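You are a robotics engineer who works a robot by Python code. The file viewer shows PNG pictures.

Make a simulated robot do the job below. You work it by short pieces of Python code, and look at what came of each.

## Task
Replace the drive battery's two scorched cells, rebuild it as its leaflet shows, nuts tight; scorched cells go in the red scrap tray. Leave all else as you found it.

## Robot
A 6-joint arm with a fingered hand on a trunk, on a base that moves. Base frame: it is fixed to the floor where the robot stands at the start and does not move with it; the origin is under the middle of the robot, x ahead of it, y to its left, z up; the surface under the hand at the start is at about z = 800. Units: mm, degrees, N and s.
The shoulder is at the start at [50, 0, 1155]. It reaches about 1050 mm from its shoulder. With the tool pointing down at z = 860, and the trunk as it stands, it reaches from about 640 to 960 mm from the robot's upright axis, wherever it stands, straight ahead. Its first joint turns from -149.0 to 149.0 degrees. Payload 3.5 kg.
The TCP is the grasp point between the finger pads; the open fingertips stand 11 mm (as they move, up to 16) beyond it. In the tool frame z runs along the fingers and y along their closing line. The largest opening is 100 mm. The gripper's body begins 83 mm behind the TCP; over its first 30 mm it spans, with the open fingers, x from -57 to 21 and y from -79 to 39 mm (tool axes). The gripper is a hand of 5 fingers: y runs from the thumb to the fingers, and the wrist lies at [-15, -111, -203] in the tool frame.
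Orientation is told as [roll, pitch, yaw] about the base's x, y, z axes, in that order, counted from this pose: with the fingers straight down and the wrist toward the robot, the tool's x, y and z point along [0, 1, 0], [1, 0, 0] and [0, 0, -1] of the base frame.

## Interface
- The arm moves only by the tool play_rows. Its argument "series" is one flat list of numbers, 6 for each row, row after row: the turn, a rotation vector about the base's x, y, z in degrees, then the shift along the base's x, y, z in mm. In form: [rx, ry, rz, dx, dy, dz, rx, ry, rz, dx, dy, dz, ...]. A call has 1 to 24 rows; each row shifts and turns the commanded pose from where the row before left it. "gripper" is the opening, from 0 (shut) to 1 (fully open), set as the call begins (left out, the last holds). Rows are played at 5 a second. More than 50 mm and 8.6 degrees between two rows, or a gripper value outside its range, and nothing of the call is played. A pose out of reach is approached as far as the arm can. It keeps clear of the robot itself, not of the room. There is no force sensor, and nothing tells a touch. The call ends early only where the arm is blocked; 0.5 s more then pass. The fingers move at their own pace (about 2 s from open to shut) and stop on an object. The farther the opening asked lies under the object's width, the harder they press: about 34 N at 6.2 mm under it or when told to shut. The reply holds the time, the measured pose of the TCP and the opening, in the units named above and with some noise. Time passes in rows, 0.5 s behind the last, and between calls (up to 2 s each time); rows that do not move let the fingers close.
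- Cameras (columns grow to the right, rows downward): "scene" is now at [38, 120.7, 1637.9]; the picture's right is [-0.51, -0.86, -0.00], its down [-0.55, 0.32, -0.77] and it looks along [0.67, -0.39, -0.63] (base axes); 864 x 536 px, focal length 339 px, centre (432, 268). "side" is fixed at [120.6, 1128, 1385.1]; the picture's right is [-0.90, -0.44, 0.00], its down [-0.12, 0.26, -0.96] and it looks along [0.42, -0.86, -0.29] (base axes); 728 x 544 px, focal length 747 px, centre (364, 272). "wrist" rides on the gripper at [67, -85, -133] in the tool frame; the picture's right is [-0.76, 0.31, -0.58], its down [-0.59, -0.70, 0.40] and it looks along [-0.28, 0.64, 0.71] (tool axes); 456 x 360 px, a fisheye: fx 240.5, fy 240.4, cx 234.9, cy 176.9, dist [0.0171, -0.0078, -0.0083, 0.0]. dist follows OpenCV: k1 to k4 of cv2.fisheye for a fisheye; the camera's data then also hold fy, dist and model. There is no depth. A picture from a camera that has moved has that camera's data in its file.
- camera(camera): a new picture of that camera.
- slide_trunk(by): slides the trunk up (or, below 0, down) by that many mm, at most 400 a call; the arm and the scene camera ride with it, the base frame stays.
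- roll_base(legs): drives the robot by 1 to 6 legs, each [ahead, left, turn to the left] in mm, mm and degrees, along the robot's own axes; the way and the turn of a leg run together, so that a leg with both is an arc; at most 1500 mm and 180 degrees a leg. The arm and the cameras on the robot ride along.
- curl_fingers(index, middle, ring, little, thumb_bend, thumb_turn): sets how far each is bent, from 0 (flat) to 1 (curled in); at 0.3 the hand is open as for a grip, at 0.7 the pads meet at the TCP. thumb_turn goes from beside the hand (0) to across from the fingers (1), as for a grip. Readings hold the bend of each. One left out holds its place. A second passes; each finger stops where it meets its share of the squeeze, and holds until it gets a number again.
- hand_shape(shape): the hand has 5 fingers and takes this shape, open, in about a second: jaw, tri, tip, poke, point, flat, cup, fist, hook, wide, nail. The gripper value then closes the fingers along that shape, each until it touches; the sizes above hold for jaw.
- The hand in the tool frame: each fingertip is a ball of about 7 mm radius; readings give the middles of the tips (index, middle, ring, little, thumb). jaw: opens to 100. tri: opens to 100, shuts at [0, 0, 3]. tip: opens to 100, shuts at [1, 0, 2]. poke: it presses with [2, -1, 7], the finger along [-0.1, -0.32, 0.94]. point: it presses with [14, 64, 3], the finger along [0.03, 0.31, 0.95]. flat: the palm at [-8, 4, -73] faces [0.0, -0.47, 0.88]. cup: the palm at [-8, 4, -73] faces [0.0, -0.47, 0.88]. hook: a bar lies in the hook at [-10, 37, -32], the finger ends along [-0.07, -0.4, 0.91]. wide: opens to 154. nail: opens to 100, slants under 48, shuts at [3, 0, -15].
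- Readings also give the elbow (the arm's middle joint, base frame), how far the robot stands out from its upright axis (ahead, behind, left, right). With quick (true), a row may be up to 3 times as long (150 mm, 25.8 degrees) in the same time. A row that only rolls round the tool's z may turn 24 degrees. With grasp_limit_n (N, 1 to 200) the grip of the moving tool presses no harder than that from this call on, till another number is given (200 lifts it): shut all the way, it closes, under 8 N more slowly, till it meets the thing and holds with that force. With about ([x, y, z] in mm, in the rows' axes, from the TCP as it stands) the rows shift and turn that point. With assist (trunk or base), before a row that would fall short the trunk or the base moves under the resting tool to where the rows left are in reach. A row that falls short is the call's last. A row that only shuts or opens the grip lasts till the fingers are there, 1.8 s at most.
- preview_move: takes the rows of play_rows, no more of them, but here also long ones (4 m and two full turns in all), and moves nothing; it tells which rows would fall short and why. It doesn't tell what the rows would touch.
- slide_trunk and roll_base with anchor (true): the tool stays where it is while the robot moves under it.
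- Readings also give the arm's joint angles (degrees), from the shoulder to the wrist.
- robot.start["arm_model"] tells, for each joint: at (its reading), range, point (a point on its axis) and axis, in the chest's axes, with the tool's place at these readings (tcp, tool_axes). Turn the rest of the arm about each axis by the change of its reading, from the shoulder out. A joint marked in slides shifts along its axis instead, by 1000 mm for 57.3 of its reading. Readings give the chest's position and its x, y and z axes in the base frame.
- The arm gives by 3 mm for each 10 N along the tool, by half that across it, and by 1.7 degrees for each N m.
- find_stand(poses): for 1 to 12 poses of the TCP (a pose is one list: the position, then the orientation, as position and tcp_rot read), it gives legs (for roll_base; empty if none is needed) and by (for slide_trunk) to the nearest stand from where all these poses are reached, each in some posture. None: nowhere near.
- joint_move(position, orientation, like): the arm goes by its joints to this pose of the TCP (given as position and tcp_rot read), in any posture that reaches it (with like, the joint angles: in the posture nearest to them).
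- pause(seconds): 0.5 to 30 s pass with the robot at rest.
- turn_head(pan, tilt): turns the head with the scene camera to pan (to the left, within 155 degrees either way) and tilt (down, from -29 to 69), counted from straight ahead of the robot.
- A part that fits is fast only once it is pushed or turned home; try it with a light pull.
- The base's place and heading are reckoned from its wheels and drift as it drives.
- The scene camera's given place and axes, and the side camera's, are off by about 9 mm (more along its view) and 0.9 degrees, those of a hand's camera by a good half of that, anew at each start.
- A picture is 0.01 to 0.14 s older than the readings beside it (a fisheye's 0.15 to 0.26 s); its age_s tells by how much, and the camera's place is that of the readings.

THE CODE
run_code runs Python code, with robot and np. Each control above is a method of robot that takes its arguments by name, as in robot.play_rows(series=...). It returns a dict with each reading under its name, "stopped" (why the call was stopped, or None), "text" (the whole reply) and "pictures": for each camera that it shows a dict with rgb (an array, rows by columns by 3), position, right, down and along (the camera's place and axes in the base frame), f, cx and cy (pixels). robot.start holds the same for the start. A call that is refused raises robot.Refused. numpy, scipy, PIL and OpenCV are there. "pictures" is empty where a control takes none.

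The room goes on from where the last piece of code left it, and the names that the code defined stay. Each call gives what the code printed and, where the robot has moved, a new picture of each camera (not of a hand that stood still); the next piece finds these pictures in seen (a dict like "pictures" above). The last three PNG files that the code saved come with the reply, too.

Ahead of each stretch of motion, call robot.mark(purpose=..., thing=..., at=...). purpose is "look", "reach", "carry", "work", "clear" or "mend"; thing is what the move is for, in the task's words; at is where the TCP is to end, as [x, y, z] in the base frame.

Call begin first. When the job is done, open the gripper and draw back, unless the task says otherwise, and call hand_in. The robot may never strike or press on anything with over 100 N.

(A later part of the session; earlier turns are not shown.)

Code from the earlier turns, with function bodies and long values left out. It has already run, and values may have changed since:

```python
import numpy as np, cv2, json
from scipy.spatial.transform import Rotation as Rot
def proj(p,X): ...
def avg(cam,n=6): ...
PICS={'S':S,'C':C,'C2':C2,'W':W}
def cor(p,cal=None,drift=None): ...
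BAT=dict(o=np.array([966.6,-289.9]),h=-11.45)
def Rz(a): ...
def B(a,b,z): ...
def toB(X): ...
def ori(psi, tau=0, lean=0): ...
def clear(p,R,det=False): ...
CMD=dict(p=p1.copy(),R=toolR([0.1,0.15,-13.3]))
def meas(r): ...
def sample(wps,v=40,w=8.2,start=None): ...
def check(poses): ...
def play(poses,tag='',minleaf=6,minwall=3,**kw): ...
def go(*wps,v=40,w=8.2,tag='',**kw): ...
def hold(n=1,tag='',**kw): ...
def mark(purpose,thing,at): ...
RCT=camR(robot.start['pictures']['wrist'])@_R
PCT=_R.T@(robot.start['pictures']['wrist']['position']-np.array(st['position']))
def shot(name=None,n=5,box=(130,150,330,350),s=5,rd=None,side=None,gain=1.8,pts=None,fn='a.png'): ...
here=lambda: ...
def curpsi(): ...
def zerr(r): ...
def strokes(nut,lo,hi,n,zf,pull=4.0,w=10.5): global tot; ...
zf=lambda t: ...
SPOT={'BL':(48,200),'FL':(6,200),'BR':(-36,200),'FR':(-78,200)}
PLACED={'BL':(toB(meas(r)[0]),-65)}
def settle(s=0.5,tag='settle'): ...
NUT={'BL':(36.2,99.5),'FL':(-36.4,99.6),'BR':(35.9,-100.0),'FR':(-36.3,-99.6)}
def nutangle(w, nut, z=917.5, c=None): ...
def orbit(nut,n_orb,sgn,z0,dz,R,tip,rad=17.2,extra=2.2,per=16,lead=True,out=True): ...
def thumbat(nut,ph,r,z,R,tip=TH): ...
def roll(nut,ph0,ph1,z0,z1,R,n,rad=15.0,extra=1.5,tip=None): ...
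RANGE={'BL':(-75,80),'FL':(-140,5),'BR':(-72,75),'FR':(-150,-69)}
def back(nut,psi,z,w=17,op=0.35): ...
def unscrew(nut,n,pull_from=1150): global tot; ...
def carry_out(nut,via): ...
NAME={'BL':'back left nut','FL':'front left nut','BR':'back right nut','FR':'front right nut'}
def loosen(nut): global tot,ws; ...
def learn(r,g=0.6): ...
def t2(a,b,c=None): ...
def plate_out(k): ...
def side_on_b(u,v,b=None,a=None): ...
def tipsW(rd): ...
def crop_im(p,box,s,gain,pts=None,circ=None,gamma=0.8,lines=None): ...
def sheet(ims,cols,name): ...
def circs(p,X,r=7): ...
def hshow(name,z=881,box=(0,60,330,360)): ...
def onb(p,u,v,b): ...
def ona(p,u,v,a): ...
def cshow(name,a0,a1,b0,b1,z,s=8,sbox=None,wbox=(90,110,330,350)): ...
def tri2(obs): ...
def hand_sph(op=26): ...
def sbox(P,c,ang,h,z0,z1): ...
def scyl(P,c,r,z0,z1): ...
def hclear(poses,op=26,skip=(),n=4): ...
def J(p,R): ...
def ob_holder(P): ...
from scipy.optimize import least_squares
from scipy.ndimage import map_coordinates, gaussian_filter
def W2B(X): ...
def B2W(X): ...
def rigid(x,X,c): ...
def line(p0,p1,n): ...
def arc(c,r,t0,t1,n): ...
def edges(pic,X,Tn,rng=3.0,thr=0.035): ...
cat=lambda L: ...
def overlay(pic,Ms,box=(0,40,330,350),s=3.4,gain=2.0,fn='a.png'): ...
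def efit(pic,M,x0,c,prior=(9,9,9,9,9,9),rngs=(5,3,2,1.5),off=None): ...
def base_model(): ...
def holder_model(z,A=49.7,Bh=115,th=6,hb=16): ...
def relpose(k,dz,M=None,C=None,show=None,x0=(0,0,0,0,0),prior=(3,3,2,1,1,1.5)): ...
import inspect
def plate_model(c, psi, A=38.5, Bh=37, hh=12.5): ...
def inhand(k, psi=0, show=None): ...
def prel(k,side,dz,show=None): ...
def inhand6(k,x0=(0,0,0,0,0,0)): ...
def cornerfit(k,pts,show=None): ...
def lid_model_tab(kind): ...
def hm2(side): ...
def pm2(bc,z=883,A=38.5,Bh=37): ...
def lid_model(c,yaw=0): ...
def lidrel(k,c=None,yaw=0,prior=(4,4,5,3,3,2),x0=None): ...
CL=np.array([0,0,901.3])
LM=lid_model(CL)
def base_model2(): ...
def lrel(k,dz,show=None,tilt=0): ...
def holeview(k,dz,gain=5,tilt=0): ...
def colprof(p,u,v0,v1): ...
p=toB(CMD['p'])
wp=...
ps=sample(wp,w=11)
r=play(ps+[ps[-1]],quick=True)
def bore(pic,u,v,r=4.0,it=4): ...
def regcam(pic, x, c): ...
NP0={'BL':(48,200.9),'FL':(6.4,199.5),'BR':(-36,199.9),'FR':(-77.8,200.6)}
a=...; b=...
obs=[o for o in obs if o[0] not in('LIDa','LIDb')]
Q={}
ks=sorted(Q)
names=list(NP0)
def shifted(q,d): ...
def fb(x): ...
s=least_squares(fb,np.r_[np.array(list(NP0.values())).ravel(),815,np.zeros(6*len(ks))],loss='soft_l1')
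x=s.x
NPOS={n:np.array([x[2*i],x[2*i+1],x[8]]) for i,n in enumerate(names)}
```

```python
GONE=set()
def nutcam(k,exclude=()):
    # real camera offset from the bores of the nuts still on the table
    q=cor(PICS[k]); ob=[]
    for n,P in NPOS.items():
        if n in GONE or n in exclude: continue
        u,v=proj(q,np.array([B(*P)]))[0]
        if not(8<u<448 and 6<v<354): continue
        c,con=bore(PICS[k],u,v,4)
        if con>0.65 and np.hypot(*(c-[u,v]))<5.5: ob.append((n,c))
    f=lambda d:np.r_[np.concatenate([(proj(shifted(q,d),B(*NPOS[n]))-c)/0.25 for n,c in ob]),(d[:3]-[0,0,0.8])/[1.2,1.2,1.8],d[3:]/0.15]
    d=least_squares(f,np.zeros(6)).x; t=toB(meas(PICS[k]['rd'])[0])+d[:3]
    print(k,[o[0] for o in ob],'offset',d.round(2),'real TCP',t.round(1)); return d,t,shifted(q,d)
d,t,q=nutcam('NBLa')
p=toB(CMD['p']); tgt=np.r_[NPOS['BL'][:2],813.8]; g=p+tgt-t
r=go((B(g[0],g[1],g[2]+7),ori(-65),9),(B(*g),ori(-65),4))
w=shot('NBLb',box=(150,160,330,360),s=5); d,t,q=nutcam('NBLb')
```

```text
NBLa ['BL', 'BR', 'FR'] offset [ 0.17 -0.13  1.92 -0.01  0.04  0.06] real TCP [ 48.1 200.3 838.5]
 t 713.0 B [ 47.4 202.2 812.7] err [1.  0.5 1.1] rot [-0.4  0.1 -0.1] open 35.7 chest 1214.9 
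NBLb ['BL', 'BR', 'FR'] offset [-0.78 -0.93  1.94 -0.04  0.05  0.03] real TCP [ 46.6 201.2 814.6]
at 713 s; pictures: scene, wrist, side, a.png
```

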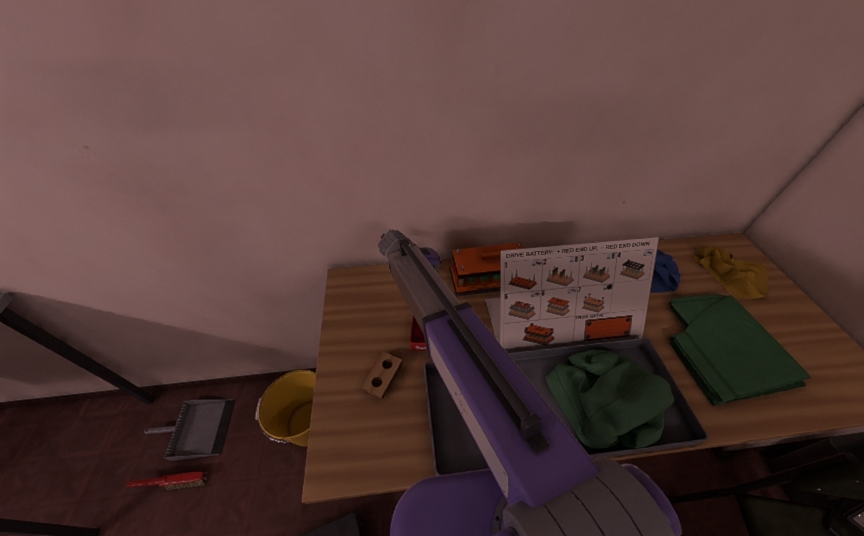

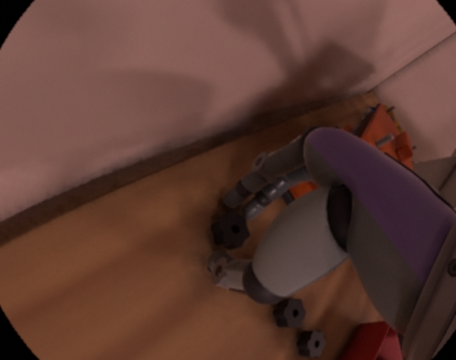

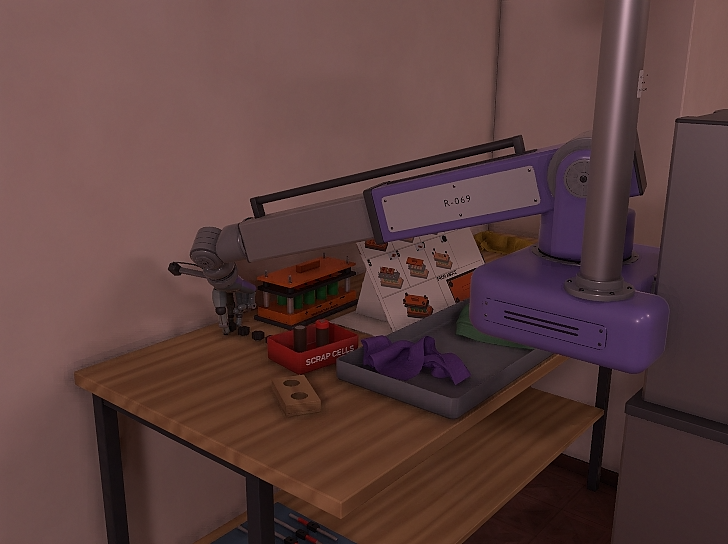

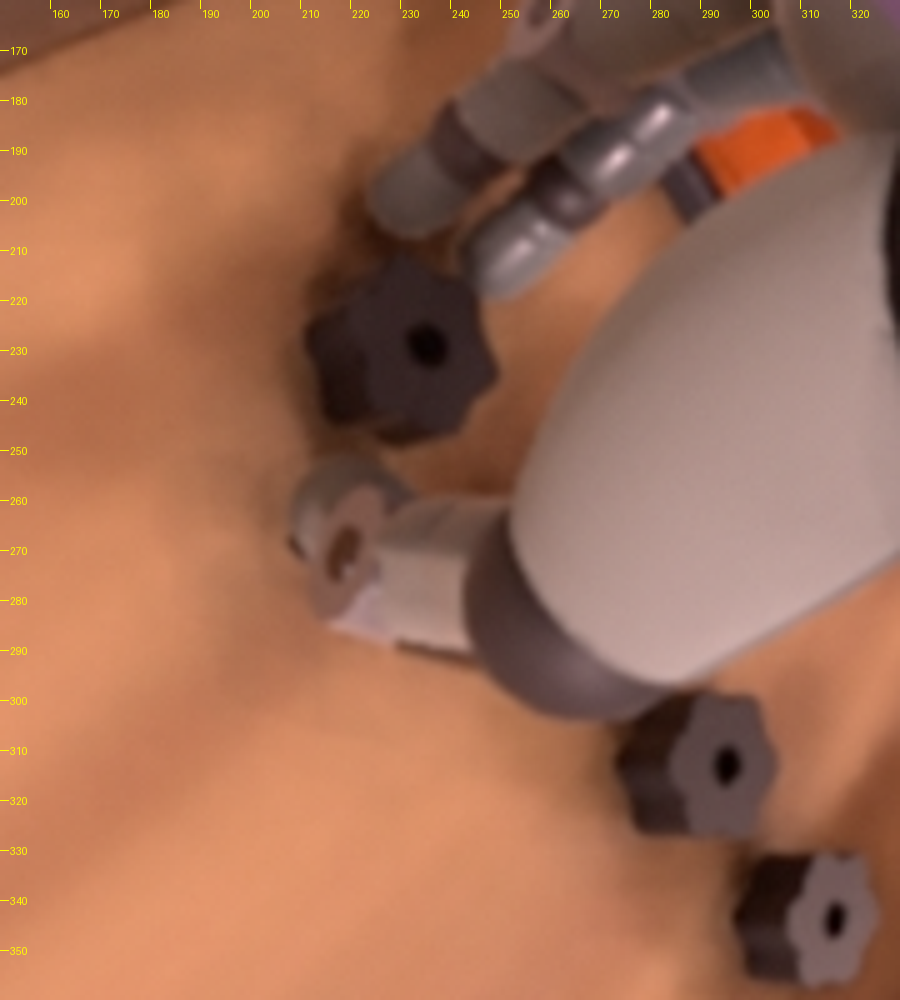

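```python
def nut_in_hand(k,zt,u=236,v=229):
    # top centre of the held nut in the tool frame, given its tool z
    c,con=bore(PICS[k],u,v,4); p=dict(PICS[k]); P0=B(0,0,900); R=ori(0); p['position']=P0+R@PCT; p['right'],p['down'],p['along']=RCT@R.T
    q=cor(p); f=lambda x:proj(q,P0+R@[x[0],x[1],zt])-c
    x=least_squares(f,[0,0]).x; print(k,'bore px',c.round(1),'in tool',x.round(2),round(zt,1),'con',round(con,2)); return np.r_[x,zt]
r=hold(1,gripper=0.05,grasp_limit_n=14); print(r['fingertips'])
w=shot('NBLc',box=(190,180,280,280),s=8,gain=2.5); d,t,q=nutcam('NBLc',exclude=['BL'])
ZT=t[2]-NPOS['BL'][2]; nh=nut_in_hand('NBLc',ZT)
```

```text
t 714.3 B [ 48.  201.8 812.3] err [1.6 0.1 0.7] rot [-0.4  0.1 -0.1] open 19.6 chest 1214.9 
[[8.6, 17.2, 3.6], [-9.2, 15.6, 3.3], [-22.8, -17.4, -46.0], [-31.1, -16.7, -54.6], [0.2, -16.7, 2.7]]
NBLc ['BR', 'FR'] offset [-0.57 -0.15  0.5  -0.   -0.    0.  ] real TCP [ 47.4 201.6 812.8]
NBLc bore px [237.7 225.9] in tool [0.4  1.74] -4.7 con 0.87
at 714 s; pictures: scene, wrist, side, a.png
```

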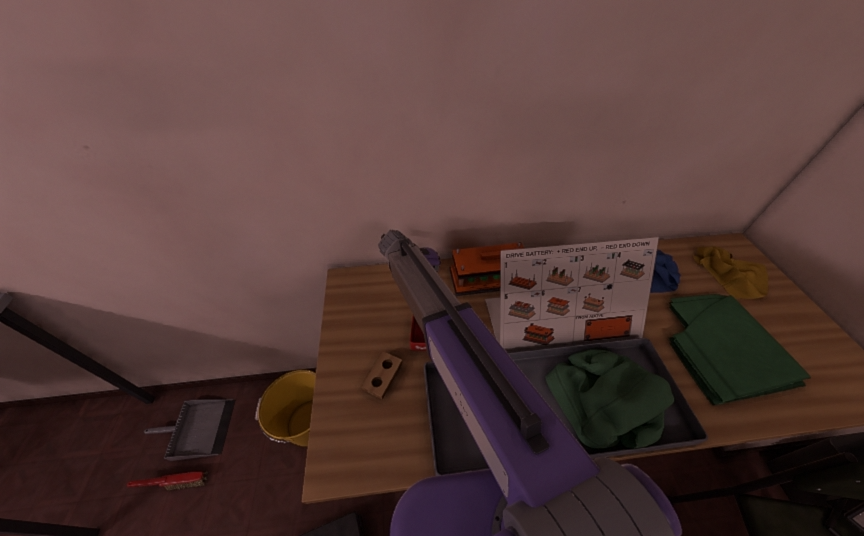

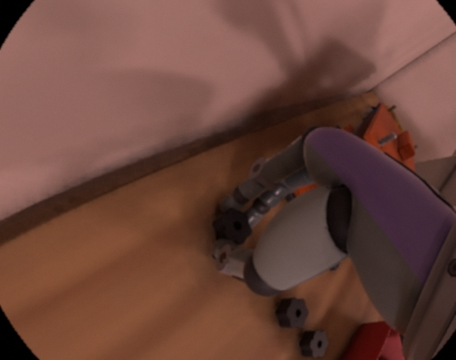

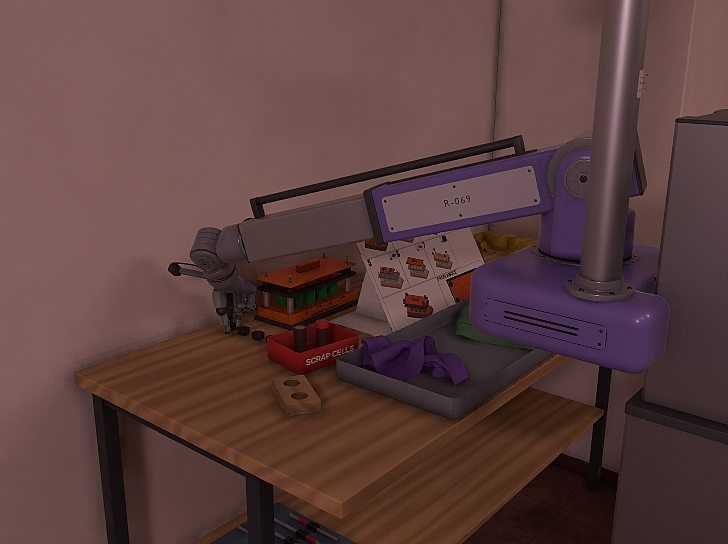

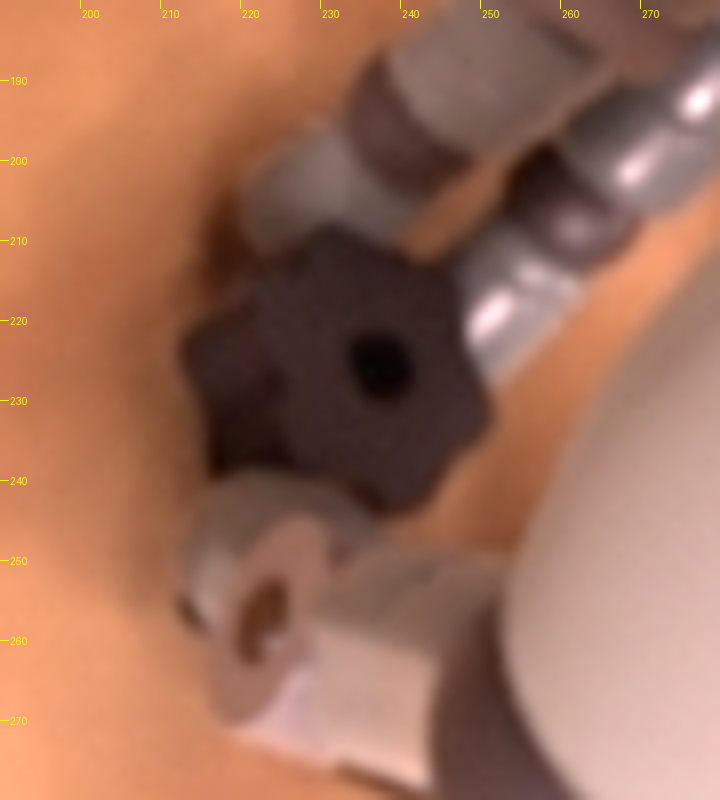

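```python
GONE.add('BL'); nut='BL'; lo,hi=RANGE[nut]
mark('carry',NAME[nut],B(*NUT[nut],918.5))
def over(nut,psi,nh,z):
    R=ori(psi); return B(*NUT[nut],z)-R@[nh[0],nh[1],0]
p=CMD['p'].copy(); R=CMD['R'].copy(); pb=toB(p)
ps=[(p+[0,0,dz],R) for dz in (0.8,2,5)]
wp=[(p+[0,0,25],ori(-63),14),(B(pb[0]-3,pb[1]-6,900),ori(-30),26),(B(40,165,945),ori(15),26),(over(nut,hi,nh,948),ori(hi-6),26),(over(nut,hi,nh,940),ori(hi),9),(over(nut,hi,nh,931.5),ori(hi),5)]
ps+=sample(wp,w=12,start=ps[-1]); print(check(ps),hclear(ps[5:],20))
r=play(ps+[ps[-1]],quick=True); print(r['fingertips'])
w=shot('NBLd',box=(0,0,456,360),s=2.6); nh=nut_in_hand('NBLd',ZT)
```

```text
{'n': 20, 'leaf': 46, 'wall': 14, 'table': 34, 'ext': (8.5, 15.0), 'q4': 39, 'q5': (-86, -46), 'q6': 94} [(8.1, 'studBL', 0), (32.3, 'nuts', 0), (42.7, 'cB1', 21), (48.3, 'table', 0)]
 t 718.7 B [ 36.6  96.2 931.9] err [ 0.4 -1.5  0.4] rot [ 0.4 -0.2 -0.1] open 17.0 chest 1214.2 
[[9.0, 16.2, 4.6], [-9.2, 13.9, 4.9], [-22.9, -20.1, -54.6], [-31.4, -16.9, -62.1], [0.7, -17.0, 2.5]]
NBLd bore px [236.2 226.3] in tool [1.35 0.79] -4.7 con 0.9
at 719 s; pictures: scene, wrist, side, a.png
```

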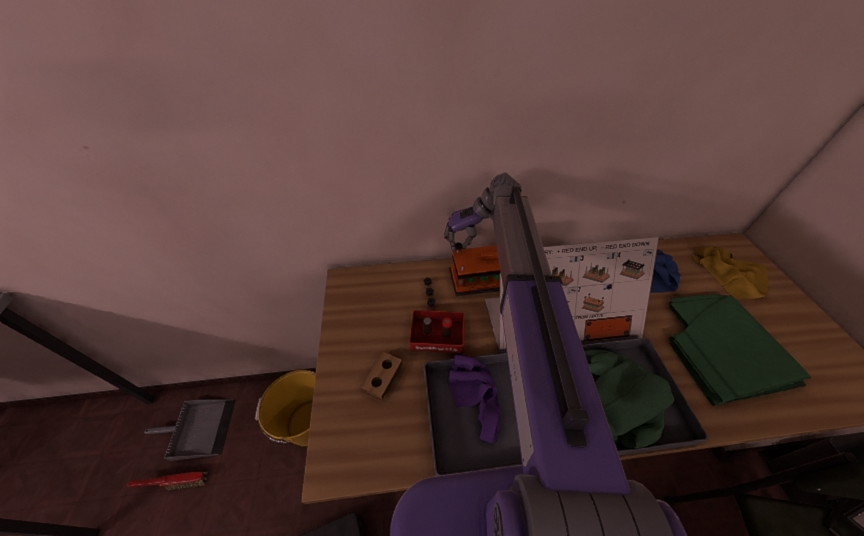

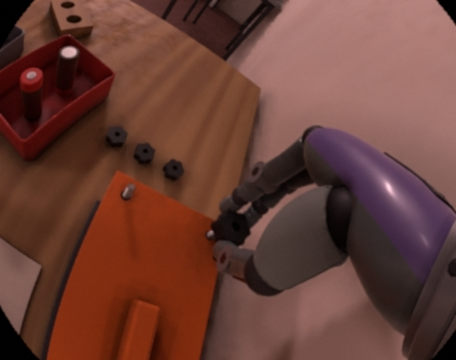

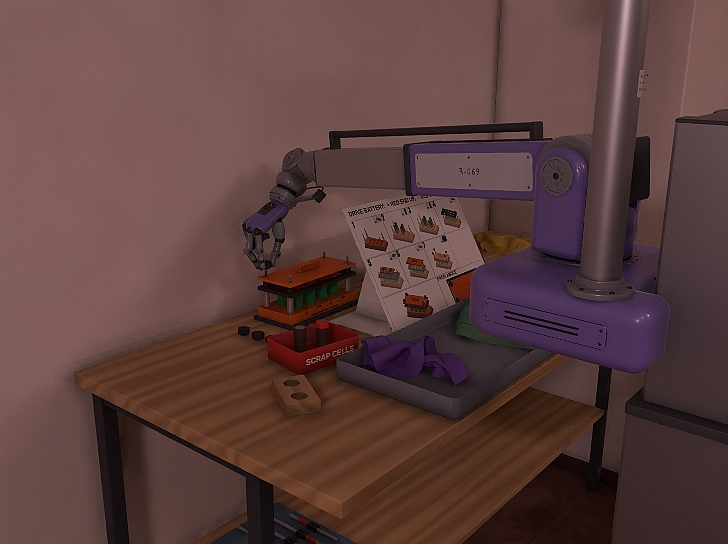

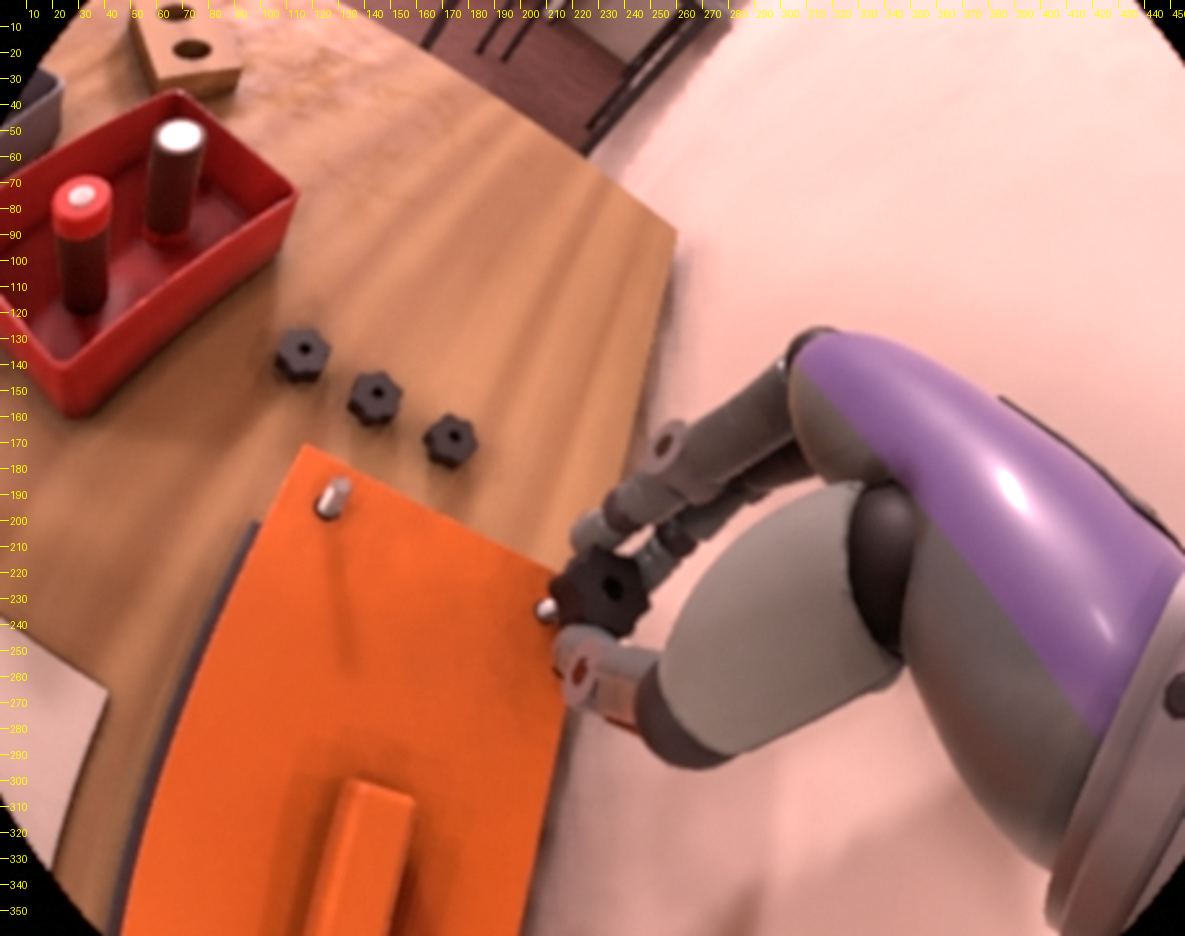

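```python
import cv2
HPOLY=np.array([(205,220),(216,192),(243,158),(298,126),(315,118),(350,126),(456,196),(460,364),(393,364),(338,278),(278,306),(238,294),(207,280),(204,245)],np.float32)
def lid_vis(pic,z=901.3):
    q=cor(pic); cb=toB(q['position']); L=[]
    L.append(line((48,115,z-5*(cb[1]>115)),(-48,115,z-5*(cb[1]>115)),30)); L.append(line((48,-115,z-5*(cb[1]<-115)),(-48,-115,z-5*(cb[1]<-115)),30))
    L.append(line((50,113,z-5*(cb[0]>50)),(50,-113,z-5*(cb[0]>50)),60)); L.append(line((-50,113,z-5*(cb[0]<-50)),(-50,-113,z-5*(cb[0]<-50)),60))
    X,Tn=cat(L); uv=proj(q,B2W(X))
    ok=np.array([8<u<448 and 5<v<355 and np.hypot(u-235,v-177)<255 and cv2.pointPolygonTest(HPOLY,(float(u),float(v)),False)<0 for u,v in uv])
    return X[ok],Tn[ok]
LIDOFF=np.array([0,0,0.])
def lidcam(k,show=None,box=None,s=3):
    pic=PICS[k]; M=lid_vis(pic); c=toB(meas(pic['rd'])[0]); c[2]=901.3
    x,res=efit(pic,M,[0]*6,c,prior=(2,2,2.5,.25,.25,.4),rngs=(4,3,2,1.5))
    if show: overlay(pic,[(rigid(x,M[0],c),(0,255,255))],box=box or (20,60,360,360),s=s,fn=show)
    return x,c,np.nanmedian(np.abs(res))
def nutoff(k,nut,zt,show=None,H=15.7):
    x,c,res=lidcam(k,show); nh=nut_in_hand(k,zt); p,R=meas(PICS[k]['rd']); Rb=Rot.from_rotvec(np.radians(x[3:])).as_matrix()
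    top=(toB(p+R@nh)-c-x[:3])@Rb+c; bot=(toB(p+R@(nh+[0,0,H]))-c-x[:3])@Rb+c; hole=np.array([np.sign(NUT[nut][0])*36,np.sign(NUT[nut][1])*100])
    print('   lid fit',x.round(2),round(res,2),'nut bottom off',(bot[:2]-hole).round(2),'z',bot[2].round(1),'TCP z',round(toB(p)[2]-x[2],1)); return bot[:2]-hole,bot[2],nh
off,zb,nh=nutoff('NBLd','BL',ZT,'a.png')
sd=avg('side',8); sheet([crop_im(sd,(245,245,295,290),14,2.2),crop_im(PICS['NBLd'],(195,195,265,258),10,3)],2,'b.png')
```

```text
NBLd bore px [236.2 226.3] in tool [1.35 0.79] -4.7 con 0.9
   lid fit [-1.24 -2.16  0.23 -0.02  0.06  0.15] 0.1 nut bottom off [ 0.72 -0.56] z 920.6 TCP z 931.7
at 719 s; pictures: a.png, b.png
```

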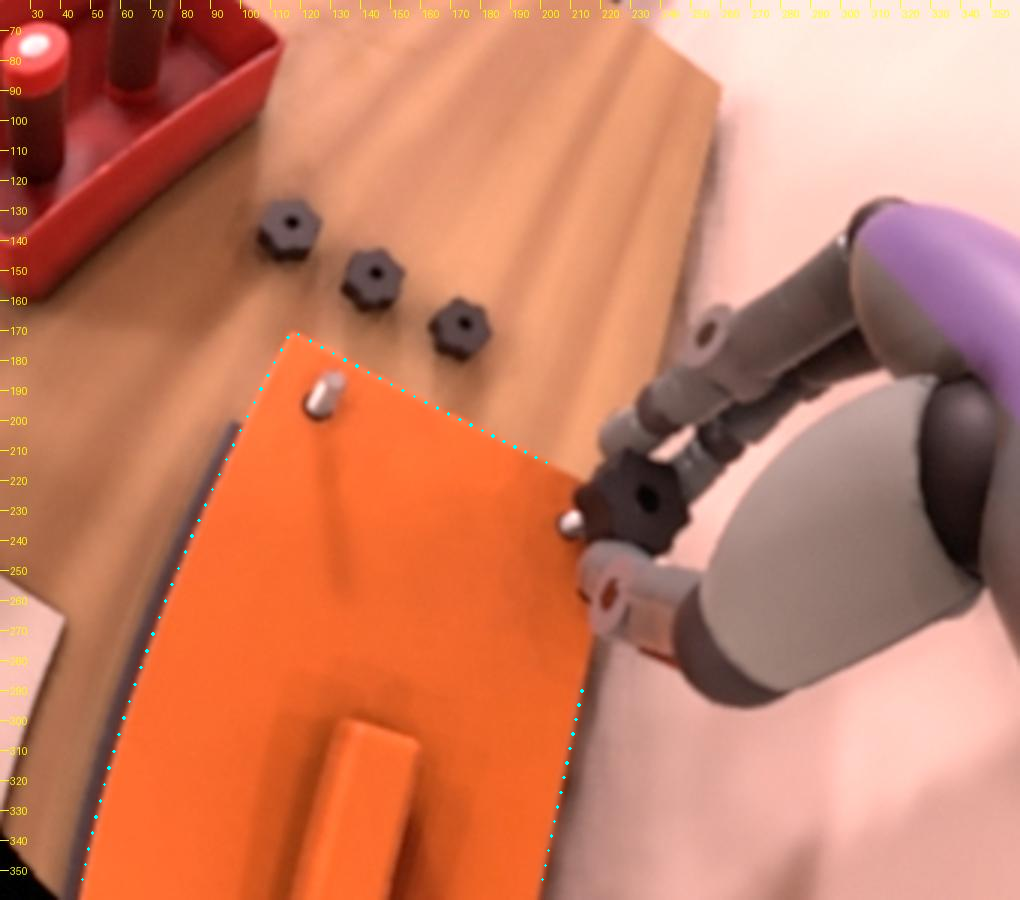

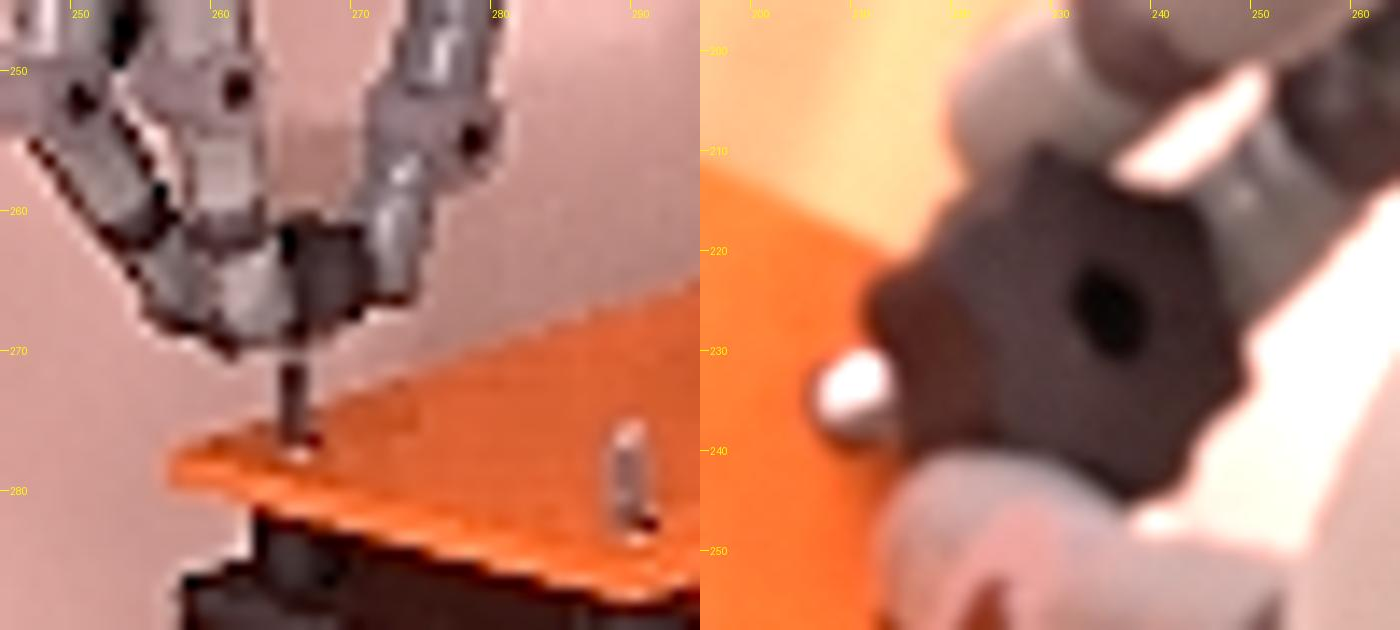

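```python
p=toB(CMD['p'])
r=go((B(p[0]-0.6,p[1]+0.5,p[2]-1.5),ori(80),1.5),(B(p[0]-0.6,p[1]+0.5,p[2]-8),ori(80),2))
w=shot('NBLe',box=None); off,zb,nh=nutoff('NBLe','BL',ZT); print(r['fingertips'])
sd=avg('side',8); sheet([crop_im(sd,(245,245,295,290),14,2.2),crop_im(PICS['NBLe'],(195,195,265,258),10,3)],2,'b.png')
```

```text
t 720.2 B [ 36.7  98.1 924.2] err [ 1.  -0.1  0.7] rot [ 0.4 -0.1 -0.1] open 17.9 chest 1214.2 
NBLe bore px [236.  226.6] in tool [1.43 0.46] -4.7 con 0.85
   lid fit [-0.37 -1.11  0.23 -0.04  0.05  0.22] 0.11 nut bottom off [-0.26  0.02] z 912.9 TCP z 924.0
[[9.0, 16.2, 4.6], [-9.2, 14.4, 2.8], [-22.9, -20.1, -54.6], [-31.4, -16.9, -62.1], [0.7, -17.0, 2.5]]
at 720 s; pictures: scene, wrist, side, b.png
```

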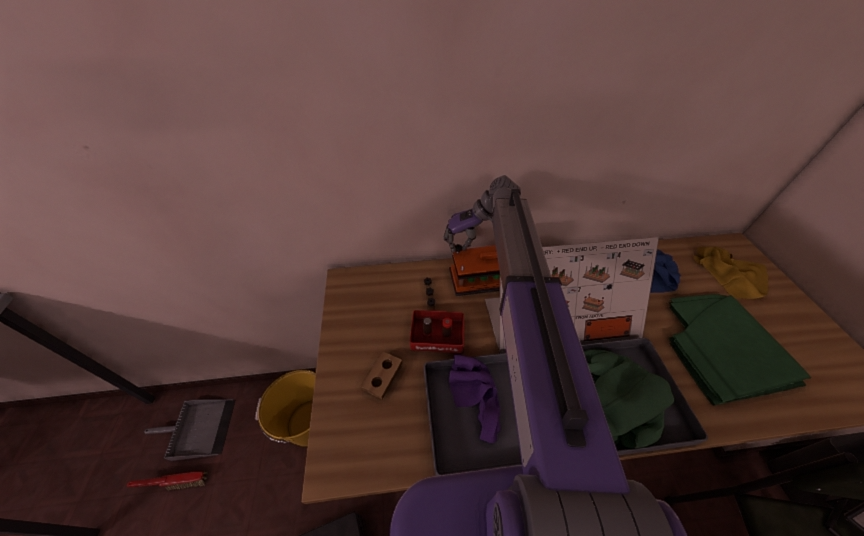

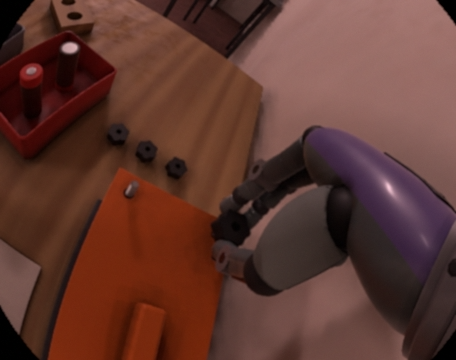

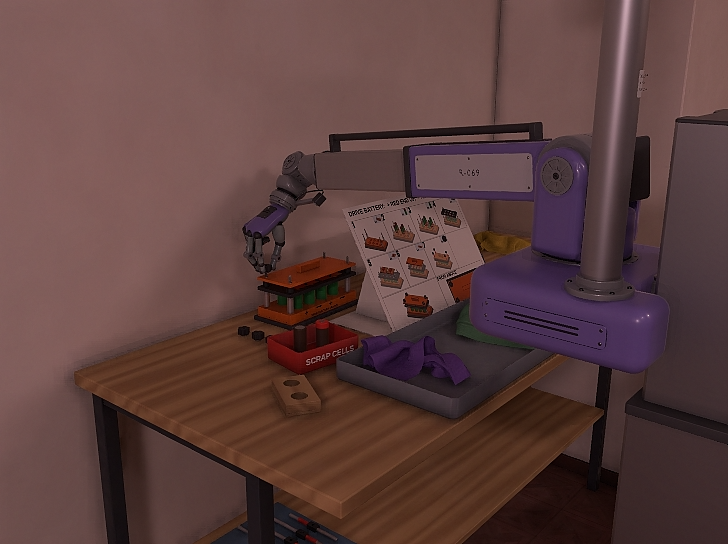

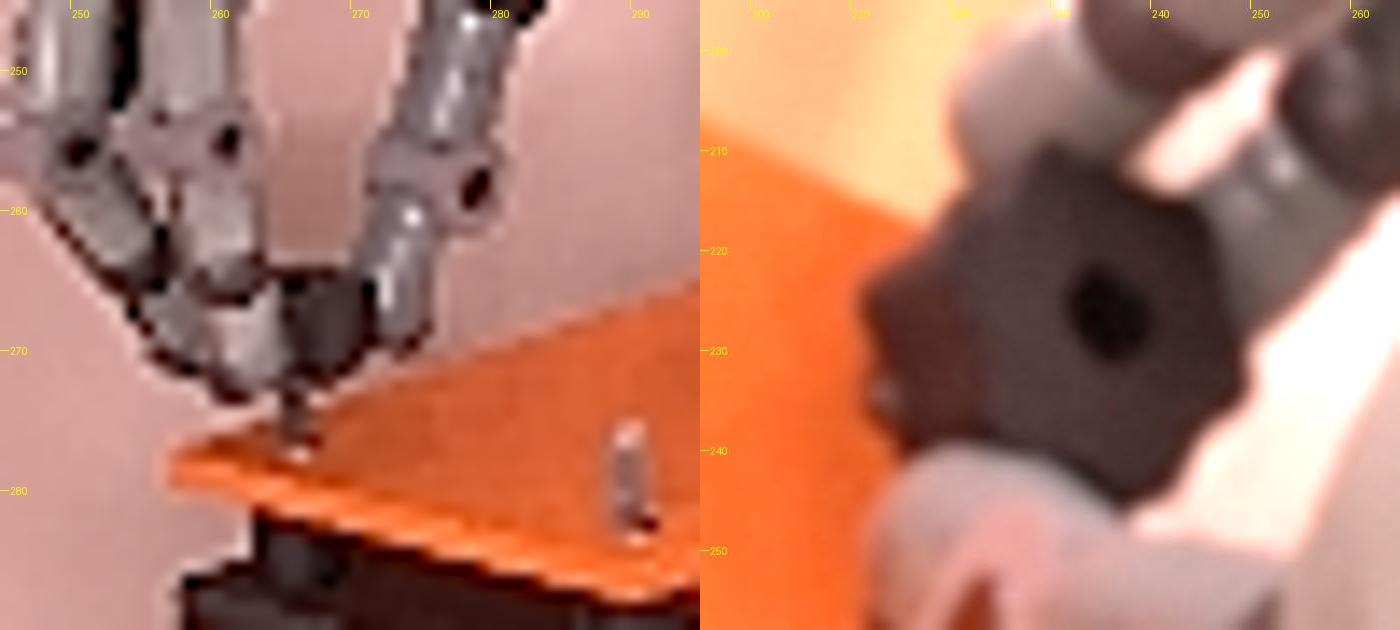

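```python
p=toB(CMD['p'])
r=go((B(p[0],p[1],p[2]-9),ori(80),2.5))
w=shot('NBLf',box=None); off,zb,nh=nutoff('NBLf','BL',ZT); print(r['fingertips'])
sd=avg('side',8); sheet([crop_im(sd,(245,245,295,290),14,2.2),crop_im(PICS['NBLf'],(195,195,265,258),10,3)],2,'b.png')
```

```text
t 721.5 B [ 36.3  99.  917.5] err [0.6 0.8 3. ] rot [ 0.5 -0.1 -0.1] open 18.2 chest 1214.3 
NBLf bore px [236.7 226.2] in tool [1.02 1.03] -4.7 con 0.86
   lid fit [-0.91 -0.27  0.13 -0.02  0.09  0.23] 0.12 nut bottom off [0.41 0.54] z 906.3 TCP z 917.4
[[9.0, 16.2, 4.6], [-9.2, 14.4, 2.8], [-22.9, -20.1, -54.6], [-31.4, -16.9, -62.1], [0.7, -17.0, 2.5]]
at 722 s; pictures: scene, wrist, side, b.png
```

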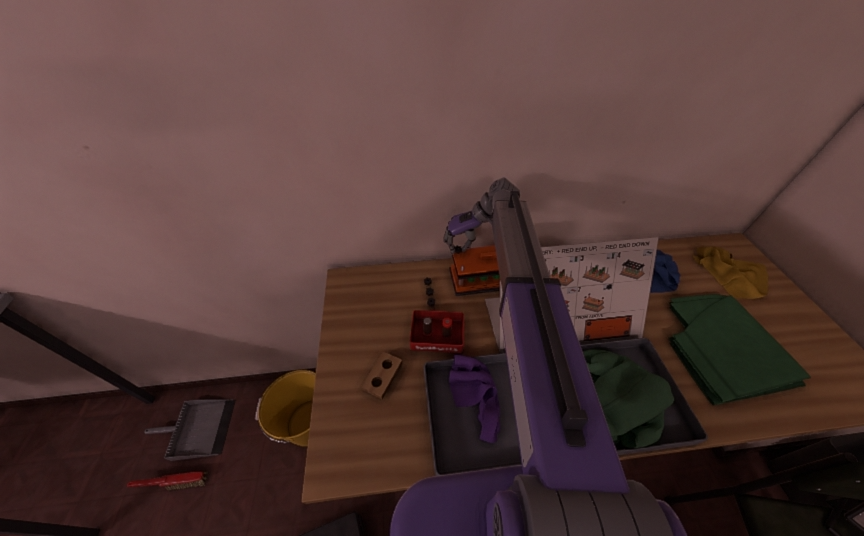

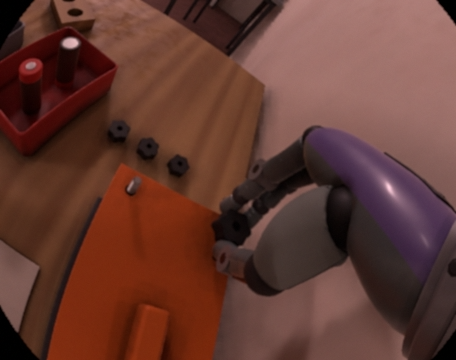

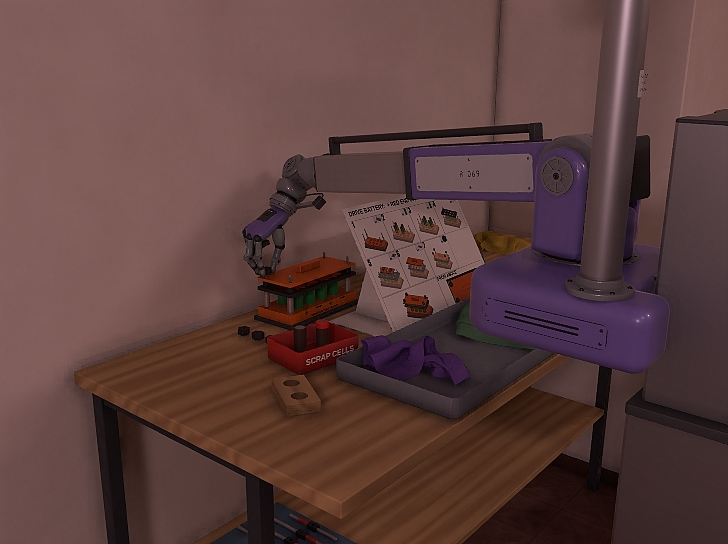

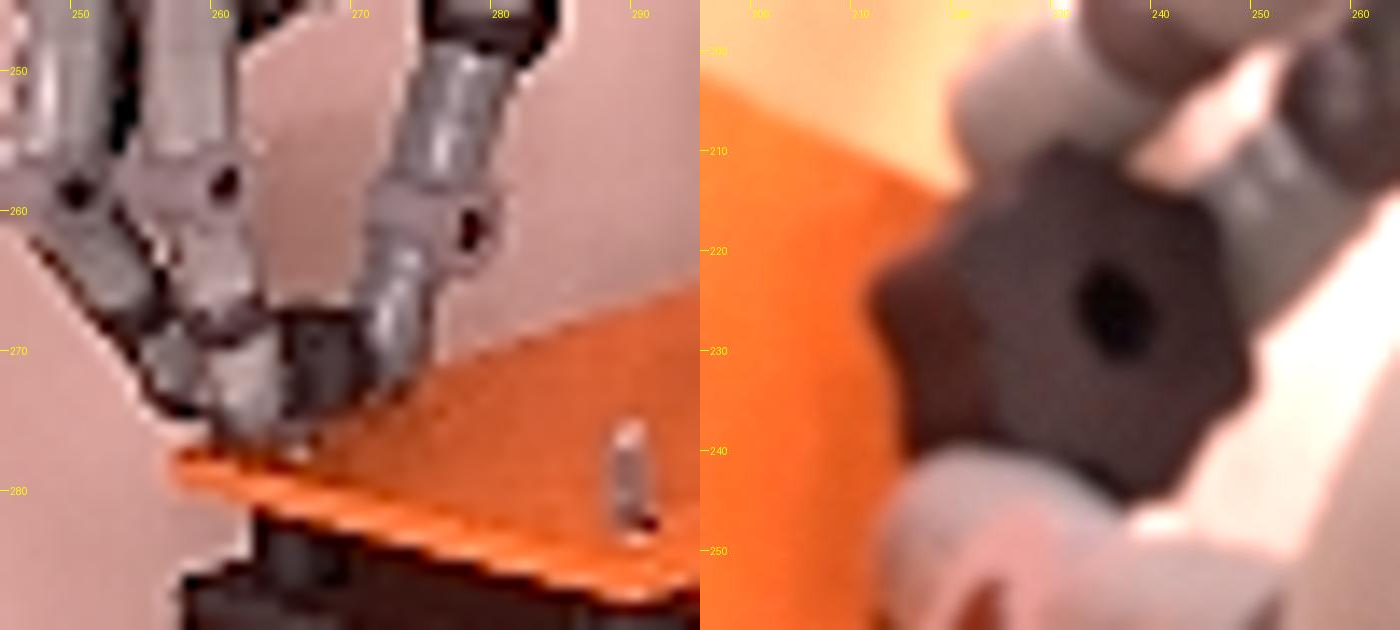

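```python
AX={'BL':(35.8,99.5),'FL':(-36.4,99.6),'BR':(35.2,-100.3),'FR':(-37.4,-99.6)}
def npose(nut,psi,z,off=(0,0)):
    R=ori(psi); return (B(*AX[nut],z)-R@[off[0],off[1],0],R)
def arcp(nut,psi0,psi1,w,z0,z1,off0=(0,0),off1=None):
    off1=off0 if off1 is None else off1
    n=int(np.ceil(abs(psi1-psi0)/w))+1; inc=np.ones(n); inc[0]=inc[-1]=0.5; s=np.cumsum(inc)/inc.sum()
    return [npose(nut,psi0+(psi1-psi0)*x,z0+(z1-z0)*x,np.array(off0)*(1-x)+np.array(off1)*x) for x in s]
def rewind(nut,z,psi=None,op=0.35):
    psi=RANGE[nut][1] if psi is None else psi
    r=play([(CMD['p'],CMD['R'].copy())]*2+arcp(nut,curpsi(),psi,17,CMD['p'][2],z),gripper=op,quick=True,tag='  back'); return r
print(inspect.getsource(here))
mark('work',NAME['BL'],B(*NUT['BL'],914))
z=CMD['p'][2]; print(z)
r=play(arcp('BL',80,-75,11,z,z-0.3,(0.6,1.2),(0.6,0.6)),quick=True,tag='turn'); TOT={'BL':155}; print(r['fingertips'])
w=shot('BLt1',box=None); off,zb,nh=nutoff('BLt1','BL',ZT)
r=rewind('BL',917.5)
w=shot('BLo1',box=None)
sheet([crop_im(PICS[k],(190,185,280,275),8,2.5) for k in ['BLt1','BLo1']],2,'b.png')
```

```text
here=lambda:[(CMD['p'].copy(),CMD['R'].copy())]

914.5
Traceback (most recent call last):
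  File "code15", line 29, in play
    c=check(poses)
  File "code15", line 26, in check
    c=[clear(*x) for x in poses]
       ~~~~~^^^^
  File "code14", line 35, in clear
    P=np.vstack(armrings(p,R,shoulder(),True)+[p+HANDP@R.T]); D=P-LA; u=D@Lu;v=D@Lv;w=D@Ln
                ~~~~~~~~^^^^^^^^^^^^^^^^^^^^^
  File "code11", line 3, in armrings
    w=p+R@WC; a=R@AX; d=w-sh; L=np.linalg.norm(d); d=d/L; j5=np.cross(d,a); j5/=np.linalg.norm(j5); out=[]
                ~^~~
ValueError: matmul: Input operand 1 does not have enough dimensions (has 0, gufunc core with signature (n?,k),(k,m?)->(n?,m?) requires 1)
at 722 s; pictures: none, as the robot has not moved
```

```python
SAX=AX
AX=np.array([0,0.6023,0.7983])
def npose(nut,psi,z,off=(0,0)):
    R=ori(psi); return (B(*SAX[nut],z)-R@[off[0],off[1],0],R)
print(clear(B(0,0,913),ori(0,2)))
mark('work',NAME['BL'],B(*NUT['BL'],914))
z=CMD['p'][2]; print(z)
r=play(arcp('BL',80,-75,11,z,z-0.3,(0.6,1.2),(0.6,0.6)),quick=True,tag='turn'); TOT={'BL':155}; print(r['fingertips'])
w=shot('BLt1',box=None); off,zb,nh=nutoff('BLt1','BL',ZT)
r=rewind('BL',917.5)
w=shot('BLo1',box=None)
sheet([crop_im(PICS[k],(190,185,280,275),8,2.5) for k in ['BLt1','BLo1']],2,'b.png')
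```

```text
{'leaf': 17, 'wall': 69, 'table': 137, 'ext': np.float64(7.5), 'q4': 10, 'q5': -47, 'q6': -18}
914.5
turn t 725.2 B [ 33.8 100.  916.3] err [-1.3  0.1  2.1] rot [-0.3  0.2  0.2] open 18.3 chest 1213.8 
[[8.9, 14.9, 3.1], [-8.7, 14.4, 3.1], [-22.9, -20.1, -54.6], [-31.4, -16.9, -62.1], [0.7, -17.0, 2.5]]
BLt1 bore px [237.3 227.6] in tool [0.2  0.39] -4.7 con 0.89
   lid fit [-2.39  0.83  0.29 -0.14  0.07 -0.84] 0.12 nut bottom off [ 0.42 -1.16] z 905.0 TCP z 916.0
  back t 729.2 B [ 35.5  99.2 918.7] err [-0.3 -0.3  1.2] rot [-0.2 -0.3  0. ] open 35.7 chest 1214.3
at 729 s; pictures: scene, wrist, side, b.png
```

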